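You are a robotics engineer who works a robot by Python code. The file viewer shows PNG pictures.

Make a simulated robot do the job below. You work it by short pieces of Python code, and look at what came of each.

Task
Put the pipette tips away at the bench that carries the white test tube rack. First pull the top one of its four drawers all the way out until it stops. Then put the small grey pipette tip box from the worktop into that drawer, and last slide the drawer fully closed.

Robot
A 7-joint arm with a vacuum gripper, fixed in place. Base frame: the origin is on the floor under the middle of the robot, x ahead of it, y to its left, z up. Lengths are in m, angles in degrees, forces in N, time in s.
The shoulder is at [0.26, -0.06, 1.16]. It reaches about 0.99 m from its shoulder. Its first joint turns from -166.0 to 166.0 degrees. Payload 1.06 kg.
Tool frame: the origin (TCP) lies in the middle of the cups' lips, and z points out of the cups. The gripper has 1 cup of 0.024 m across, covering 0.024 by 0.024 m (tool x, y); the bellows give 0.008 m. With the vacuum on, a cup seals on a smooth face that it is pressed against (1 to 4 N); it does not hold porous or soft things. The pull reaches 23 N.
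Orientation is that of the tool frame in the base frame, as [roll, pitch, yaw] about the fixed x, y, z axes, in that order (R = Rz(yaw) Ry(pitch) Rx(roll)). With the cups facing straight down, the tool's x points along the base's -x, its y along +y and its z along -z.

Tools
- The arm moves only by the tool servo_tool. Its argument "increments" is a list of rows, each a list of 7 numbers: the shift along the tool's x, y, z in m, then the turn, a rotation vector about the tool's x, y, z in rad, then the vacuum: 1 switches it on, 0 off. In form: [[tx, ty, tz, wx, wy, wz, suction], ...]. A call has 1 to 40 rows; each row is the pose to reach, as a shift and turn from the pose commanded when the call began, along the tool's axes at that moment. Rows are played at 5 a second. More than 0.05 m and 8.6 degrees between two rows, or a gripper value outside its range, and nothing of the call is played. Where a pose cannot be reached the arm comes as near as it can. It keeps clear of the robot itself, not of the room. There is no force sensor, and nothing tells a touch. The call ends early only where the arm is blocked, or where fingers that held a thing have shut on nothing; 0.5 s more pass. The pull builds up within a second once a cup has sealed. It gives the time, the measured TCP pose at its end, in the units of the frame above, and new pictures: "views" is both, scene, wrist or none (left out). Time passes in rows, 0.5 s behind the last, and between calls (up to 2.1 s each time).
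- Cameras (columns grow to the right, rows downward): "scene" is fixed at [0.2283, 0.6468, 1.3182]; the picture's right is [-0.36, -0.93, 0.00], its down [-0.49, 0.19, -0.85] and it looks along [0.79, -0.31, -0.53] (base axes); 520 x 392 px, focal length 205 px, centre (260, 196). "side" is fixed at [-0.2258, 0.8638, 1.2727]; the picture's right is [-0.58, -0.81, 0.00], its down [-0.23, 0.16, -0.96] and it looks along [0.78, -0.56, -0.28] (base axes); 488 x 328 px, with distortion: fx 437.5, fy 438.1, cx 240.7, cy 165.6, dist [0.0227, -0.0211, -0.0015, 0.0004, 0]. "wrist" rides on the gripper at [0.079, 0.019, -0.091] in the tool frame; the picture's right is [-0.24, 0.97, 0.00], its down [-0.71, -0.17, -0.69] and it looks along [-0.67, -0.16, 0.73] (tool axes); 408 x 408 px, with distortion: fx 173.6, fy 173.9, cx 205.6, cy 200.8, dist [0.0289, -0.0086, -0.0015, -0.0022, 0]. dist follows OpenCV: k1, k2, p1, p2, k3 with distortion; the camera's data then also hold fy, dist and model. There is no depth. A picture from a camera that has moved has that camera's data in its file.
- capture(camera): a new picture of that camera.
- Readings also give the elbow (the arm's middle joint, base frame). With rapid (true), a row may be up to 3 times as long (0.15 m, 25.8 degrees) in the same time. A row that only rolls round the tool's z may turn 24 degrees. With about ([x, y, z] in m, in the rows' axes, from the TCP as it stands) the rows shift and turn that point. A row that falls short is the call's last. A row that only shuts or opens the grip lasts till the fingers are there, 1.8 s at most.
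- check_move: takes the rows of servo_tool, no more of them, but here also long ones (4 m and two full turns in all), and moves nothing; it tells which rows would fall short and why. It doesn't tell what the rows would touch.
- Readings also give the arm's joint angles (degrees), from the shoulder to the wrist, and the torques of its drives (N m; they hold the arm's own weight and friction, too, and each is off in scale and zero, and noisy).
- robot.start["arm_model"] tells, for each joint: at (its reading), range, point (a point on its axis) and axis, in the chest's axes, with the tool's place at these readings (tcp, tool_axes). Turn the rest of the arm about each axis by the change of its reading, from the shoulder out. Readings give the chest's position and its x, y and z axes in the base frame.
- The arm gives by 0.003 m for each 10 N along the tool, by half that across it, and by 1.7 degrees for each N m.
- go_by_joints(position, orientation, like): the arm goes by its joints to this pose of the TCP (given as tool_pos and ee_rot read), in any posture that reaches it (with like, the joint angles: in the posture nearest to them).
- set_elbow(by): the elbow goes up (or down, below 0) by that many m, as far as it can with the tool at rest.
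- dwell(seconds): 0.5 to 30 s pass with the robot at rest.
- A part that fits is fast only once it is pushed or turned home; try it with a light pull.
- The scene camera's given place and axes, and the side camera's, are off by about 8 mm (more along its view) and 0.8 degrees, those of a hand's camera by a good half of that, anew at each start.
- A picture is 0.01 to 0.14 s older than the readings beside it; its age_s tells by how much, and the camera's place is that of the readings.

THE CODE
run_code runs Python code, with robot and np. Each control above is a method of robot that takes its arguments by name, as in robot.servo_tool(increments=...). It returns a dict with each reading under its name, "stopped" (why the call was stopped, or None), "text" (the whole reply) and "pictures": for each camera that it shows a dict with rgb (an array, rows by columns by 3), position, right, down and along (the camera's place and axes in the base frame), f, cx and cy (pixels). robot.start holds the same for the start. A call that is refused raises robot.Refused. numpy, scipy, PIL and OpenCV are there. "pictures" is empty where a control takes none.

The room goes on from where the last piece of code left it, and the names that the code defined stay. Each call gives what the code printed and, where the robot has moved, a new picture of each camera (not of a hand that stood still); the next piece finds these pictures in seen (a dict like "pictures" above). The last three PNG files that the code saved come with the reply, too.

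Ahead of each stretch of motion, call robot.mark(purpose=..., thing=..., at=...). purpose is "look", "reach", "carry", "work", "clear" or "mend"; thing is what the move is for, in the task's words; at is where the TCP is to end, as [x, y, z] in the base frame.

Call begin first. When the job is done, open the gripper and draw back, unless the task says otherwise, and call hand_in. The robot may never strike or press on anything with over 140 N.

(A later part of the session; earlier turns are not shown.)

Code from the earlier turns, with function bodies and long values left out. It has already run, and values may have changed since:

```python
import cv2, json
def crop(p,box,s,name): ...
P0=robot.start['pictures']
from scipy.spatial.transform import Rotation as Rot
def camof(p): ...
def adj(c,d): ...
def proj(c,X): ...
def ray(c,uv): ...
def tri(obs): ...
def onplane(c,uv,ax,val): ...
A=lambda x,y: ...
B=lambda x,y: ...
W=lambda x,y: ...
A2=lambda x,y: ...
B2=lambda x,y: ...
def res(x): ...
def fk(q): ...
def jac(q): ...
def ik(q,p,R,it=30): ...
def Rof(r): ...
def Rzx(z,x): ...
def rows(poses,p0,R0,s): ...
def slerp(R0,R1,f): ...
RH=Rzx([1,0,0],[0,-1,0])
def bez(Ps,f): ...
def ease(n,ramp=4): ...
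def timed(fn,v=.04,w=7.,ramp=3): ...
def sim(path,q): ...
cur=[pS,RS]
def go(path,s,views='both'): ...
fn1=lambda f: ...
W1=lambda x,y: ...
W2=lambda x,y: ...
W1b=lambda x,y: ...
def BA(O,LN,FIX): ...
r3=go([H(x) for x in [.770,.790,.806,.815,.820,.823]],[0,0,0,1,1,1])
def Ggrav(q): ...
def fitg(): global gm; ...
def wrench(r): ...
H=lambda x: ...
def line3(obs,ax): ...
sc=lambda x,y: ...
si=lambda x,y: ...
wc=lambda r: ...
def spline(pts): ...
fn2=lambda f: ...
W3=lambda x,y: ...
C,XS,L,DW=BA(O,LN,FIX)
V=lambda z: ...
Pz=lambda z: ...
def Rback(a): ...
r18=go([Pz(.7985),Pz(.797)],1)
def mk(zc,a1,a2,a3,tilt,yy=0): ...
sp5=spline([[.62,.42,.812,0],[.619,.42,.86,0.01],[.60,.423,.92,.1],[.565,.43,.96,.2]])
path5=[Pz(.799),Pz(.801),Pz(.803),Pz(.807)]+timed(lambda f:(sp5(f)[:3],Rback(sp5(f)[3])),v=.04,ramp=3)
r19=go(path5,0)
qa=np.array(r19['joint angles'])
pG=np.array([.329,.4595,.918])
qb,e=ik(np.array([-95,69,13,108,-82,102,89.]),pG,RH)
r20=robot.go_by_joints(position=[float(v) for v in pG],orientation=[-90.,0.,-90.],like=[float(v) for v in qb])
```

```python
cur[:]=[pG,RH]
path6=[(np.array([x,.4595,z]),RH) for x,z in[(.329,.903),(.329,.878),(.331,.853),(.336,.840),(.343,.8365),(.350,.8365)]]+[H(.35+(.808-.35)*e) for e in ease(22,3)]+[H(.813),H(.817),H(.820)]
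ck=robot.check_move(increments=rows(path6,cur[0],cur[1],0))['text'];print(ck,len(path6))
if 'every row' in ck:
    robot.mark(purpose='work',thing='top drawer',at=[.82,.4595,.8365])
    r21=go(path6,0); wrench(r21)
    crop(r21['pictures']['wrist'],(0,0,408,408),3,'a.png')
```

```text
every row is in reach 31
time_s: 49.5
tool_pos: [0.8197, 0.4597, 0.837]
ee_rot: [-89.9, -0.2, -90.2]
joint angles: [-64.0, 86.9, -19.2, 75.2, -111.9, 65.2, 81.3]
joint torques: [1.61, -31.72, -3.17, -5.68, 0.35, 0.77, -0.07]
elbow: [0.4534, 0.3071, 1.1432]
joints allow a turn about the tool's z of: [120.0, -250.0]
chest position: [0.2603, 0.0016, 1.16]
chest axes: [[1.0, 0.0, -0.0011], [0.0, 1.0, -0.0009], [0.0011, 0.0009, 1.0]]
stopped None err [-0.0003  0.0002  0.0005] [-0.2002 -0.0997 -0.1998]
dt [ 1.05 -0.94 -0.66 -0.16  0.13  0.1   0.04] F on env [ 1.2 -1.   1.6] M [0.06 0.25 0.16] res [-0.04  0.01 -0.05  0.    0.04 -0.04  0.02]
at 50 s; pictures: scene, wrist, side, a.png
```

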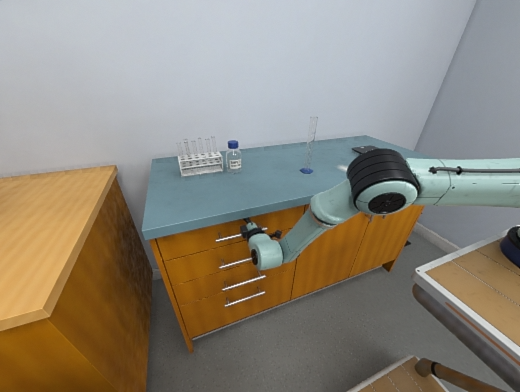

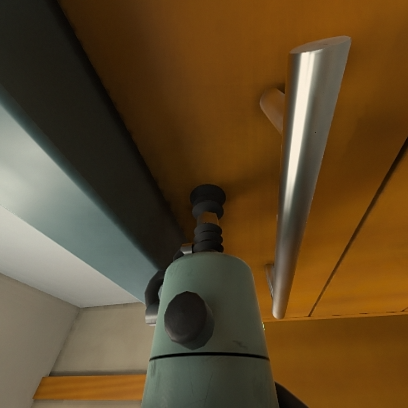

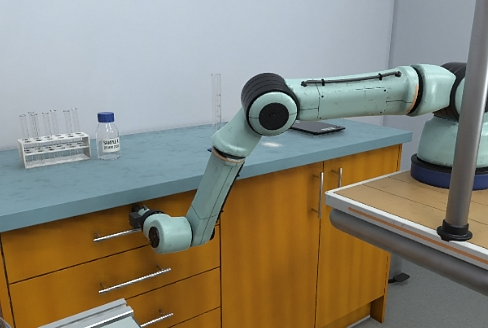

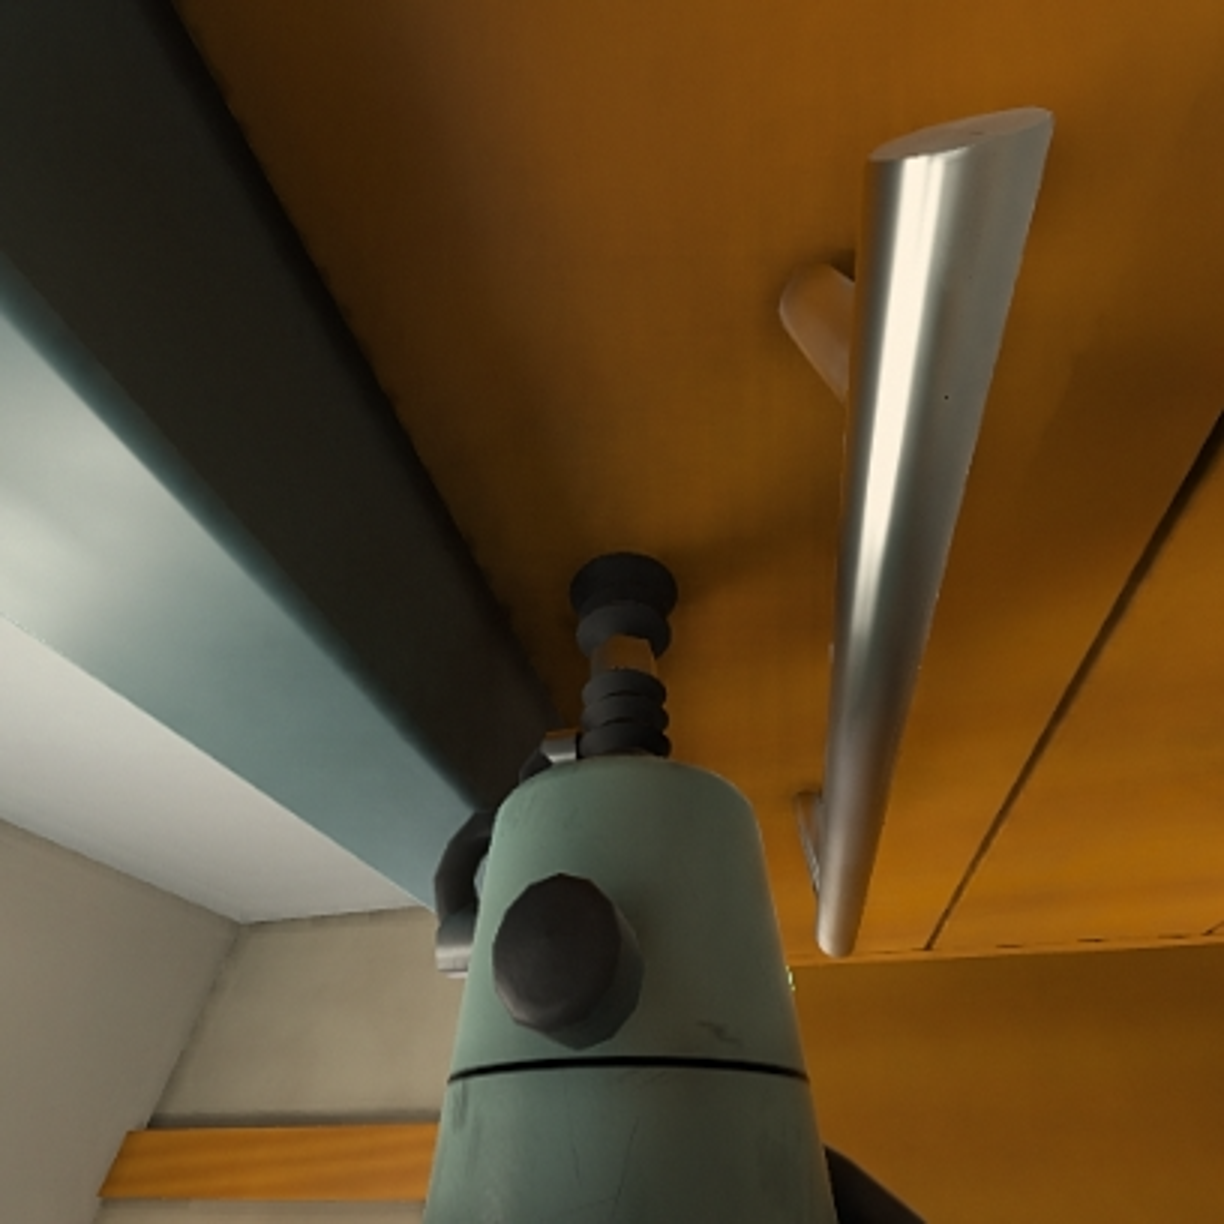

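```python
S21=dict(seen)
def shift(a,b,box):
    x0,y0,x1,y1=box; g=lambda p:cv2.cvtColor(p['rgb'],cv2.COLOR_RGB2GRAY).astype(np.float32)[y0:y1,x0:x1]
    return cv2.findTransformECC(g(a),g(b),np.eye(2,3,dtype=np.float32),cv2.MOTION_TRANSLATION,(3,100,1e-6),None,3)
print(shift(P0['side'],S21['side'],(86,226,118,248)),shift(P0['scene'],S21['scene'],(210,229,234,246)))
print('px per mm',proj(C['side'],XS['h1L']-[.001,0,0])-proj(C['side'],XS['h1L']),proj(C['scene'],XS['h1L']-[.001,0,0])-proj(C['scene'],XS['h1L']))
print(onplane(wc(r21),(961/3,133/3),2,.7965),onplane(wc(r3),(957/3,163/3),2,.7965))
crop(np.hstack([r3['pictures']['wrist']['rgb'][120:340,280:],r21['pictures']['wrist']['rgb'][120:340,280:]]),(0,0,256,220),5,'a.png')
```

```text
(0.9917539996381396, array([[ 1.    ,  0.    , -0.0203],
       [ 0.    ,  1.    ,  0.0065]], dtype=float32)) (0.9938579849202341, array([[ 1.    ,  0.    , -0.0889],
       [ 0.    ,  1.    ,  0.0035]], dtype=float32))
px per mm [0.1308 0.1481] [0.0551 0.1852]
[0.7782 0.3906 0.7965] [0.7783 0.39   0.7965]
at 50 s; pictures: a.png
```

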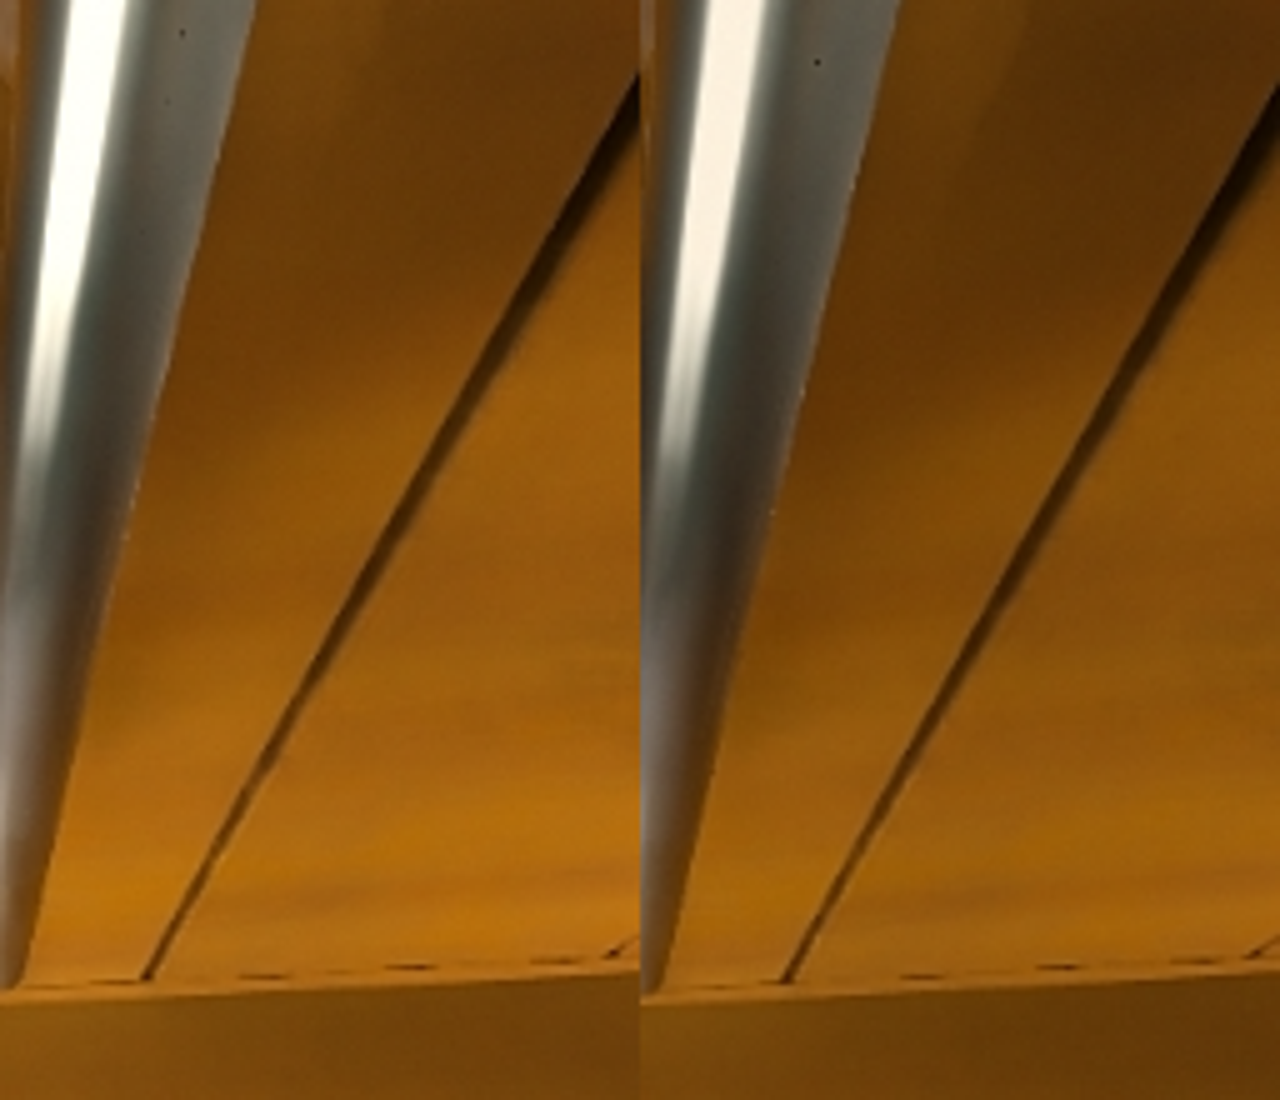

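```python
robot.mark(purpose='clear',thing='top drawer',at=[.66,.4595,.8365])
r22=go([H(.82-.16*e) for e in ease(7,3)],0)
sd=robot.capture(camera='side')['pictures']['side']
print(shift(P0['side'],sd,(86,226,118,248))[1][:,2])
for n,b in dict(rack=(15,105,92,170),bottle=(93,108,123,162),cyl=(204,70,230,156)).items(): print(n,shift(P0['side'],sd,b)[1][:,2])
crop(np.vstack([P0['side']['rgb'],sd['rgb']]),(0,0,488,656),2,'a.png')
```

```text
time_s: 51.4
tool_pos: [0.6577, 0.4591, 0.837]
ee_rot: [-90.0, -0.1, -90.1]
joint angles: [-76.4, 80.8, -12.5, 93.9, -104.7, 76.7, 87.8]
joint torques: [0.5, -28.4, -1.45, -3.98, 0.34, 0.82, -0.08]
elbow: [0.3645, 0.3417, 1.1871]
joints allow a turn about the tool's z of: [120.0, -260.0]
chest position: [0.2602, 0.0016, 1.16]
chest axes: [[1.0, 0.0, -0.0009], [0.0, 1.0, -0.0009], [0.0009, 0.0009, 1.0]]
stopped None err [-0.0023 -0.0004  0.0005] [-0.1     0.0001 -0.1   ]
[-0.0462 -0.0231]
rack [-0.0256 -0.0413]
bottle [-0.0051  0.0014]
cyl [-0.0051 -0.0145]
at 51 s; pictures: scene, wrist, side, a.png
```

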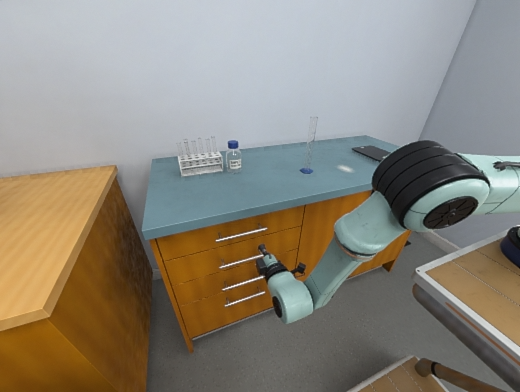

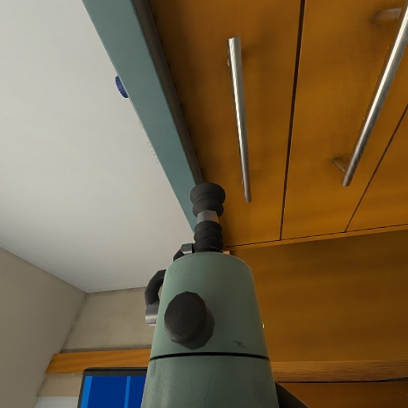

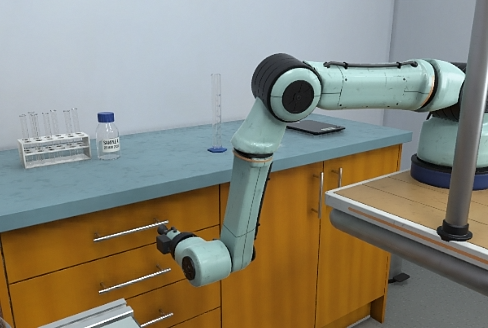

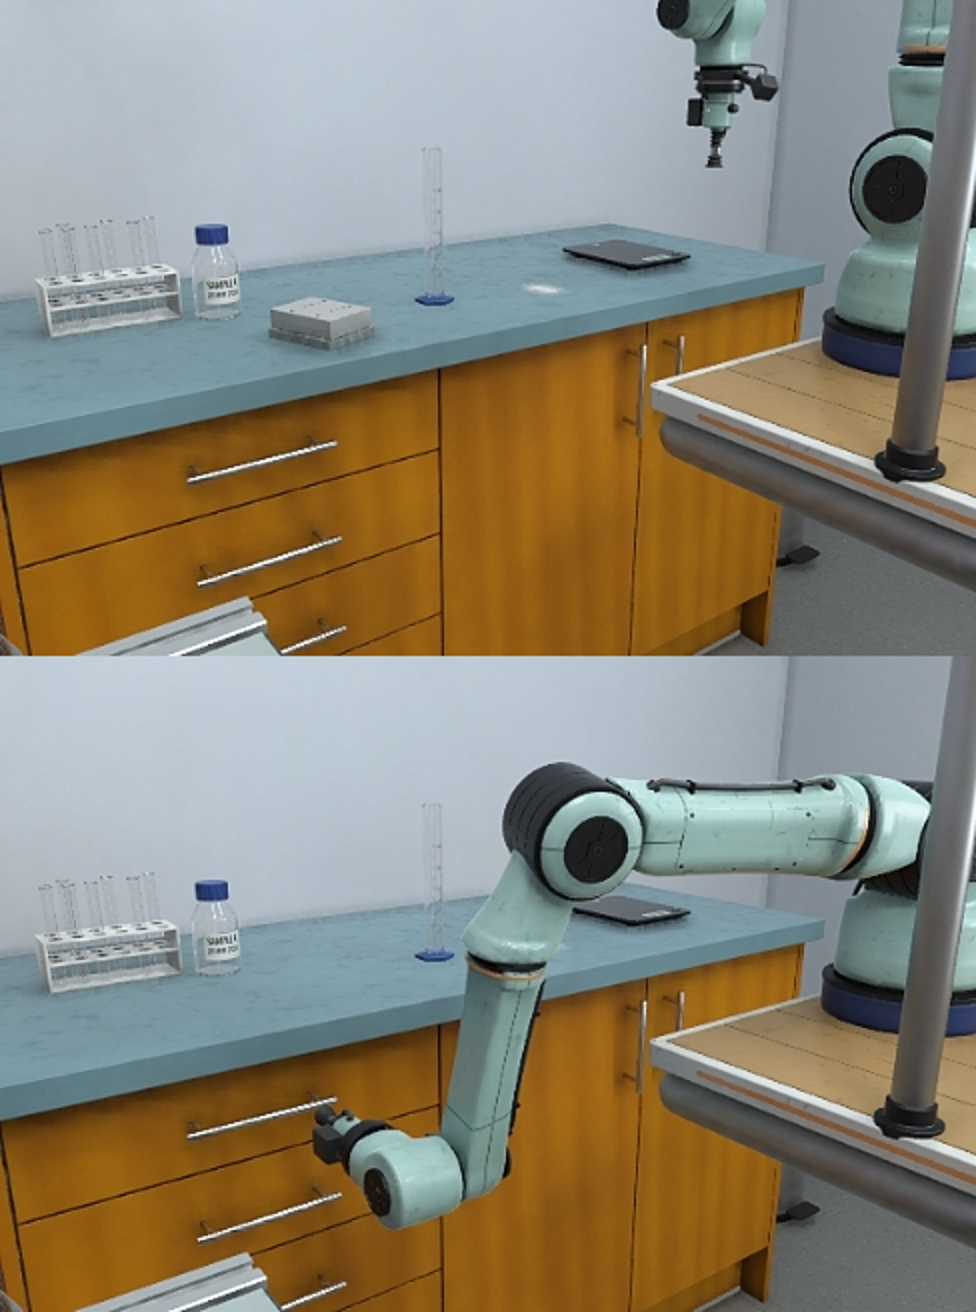

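Request:
hand_in()

```text
Handed in.
```

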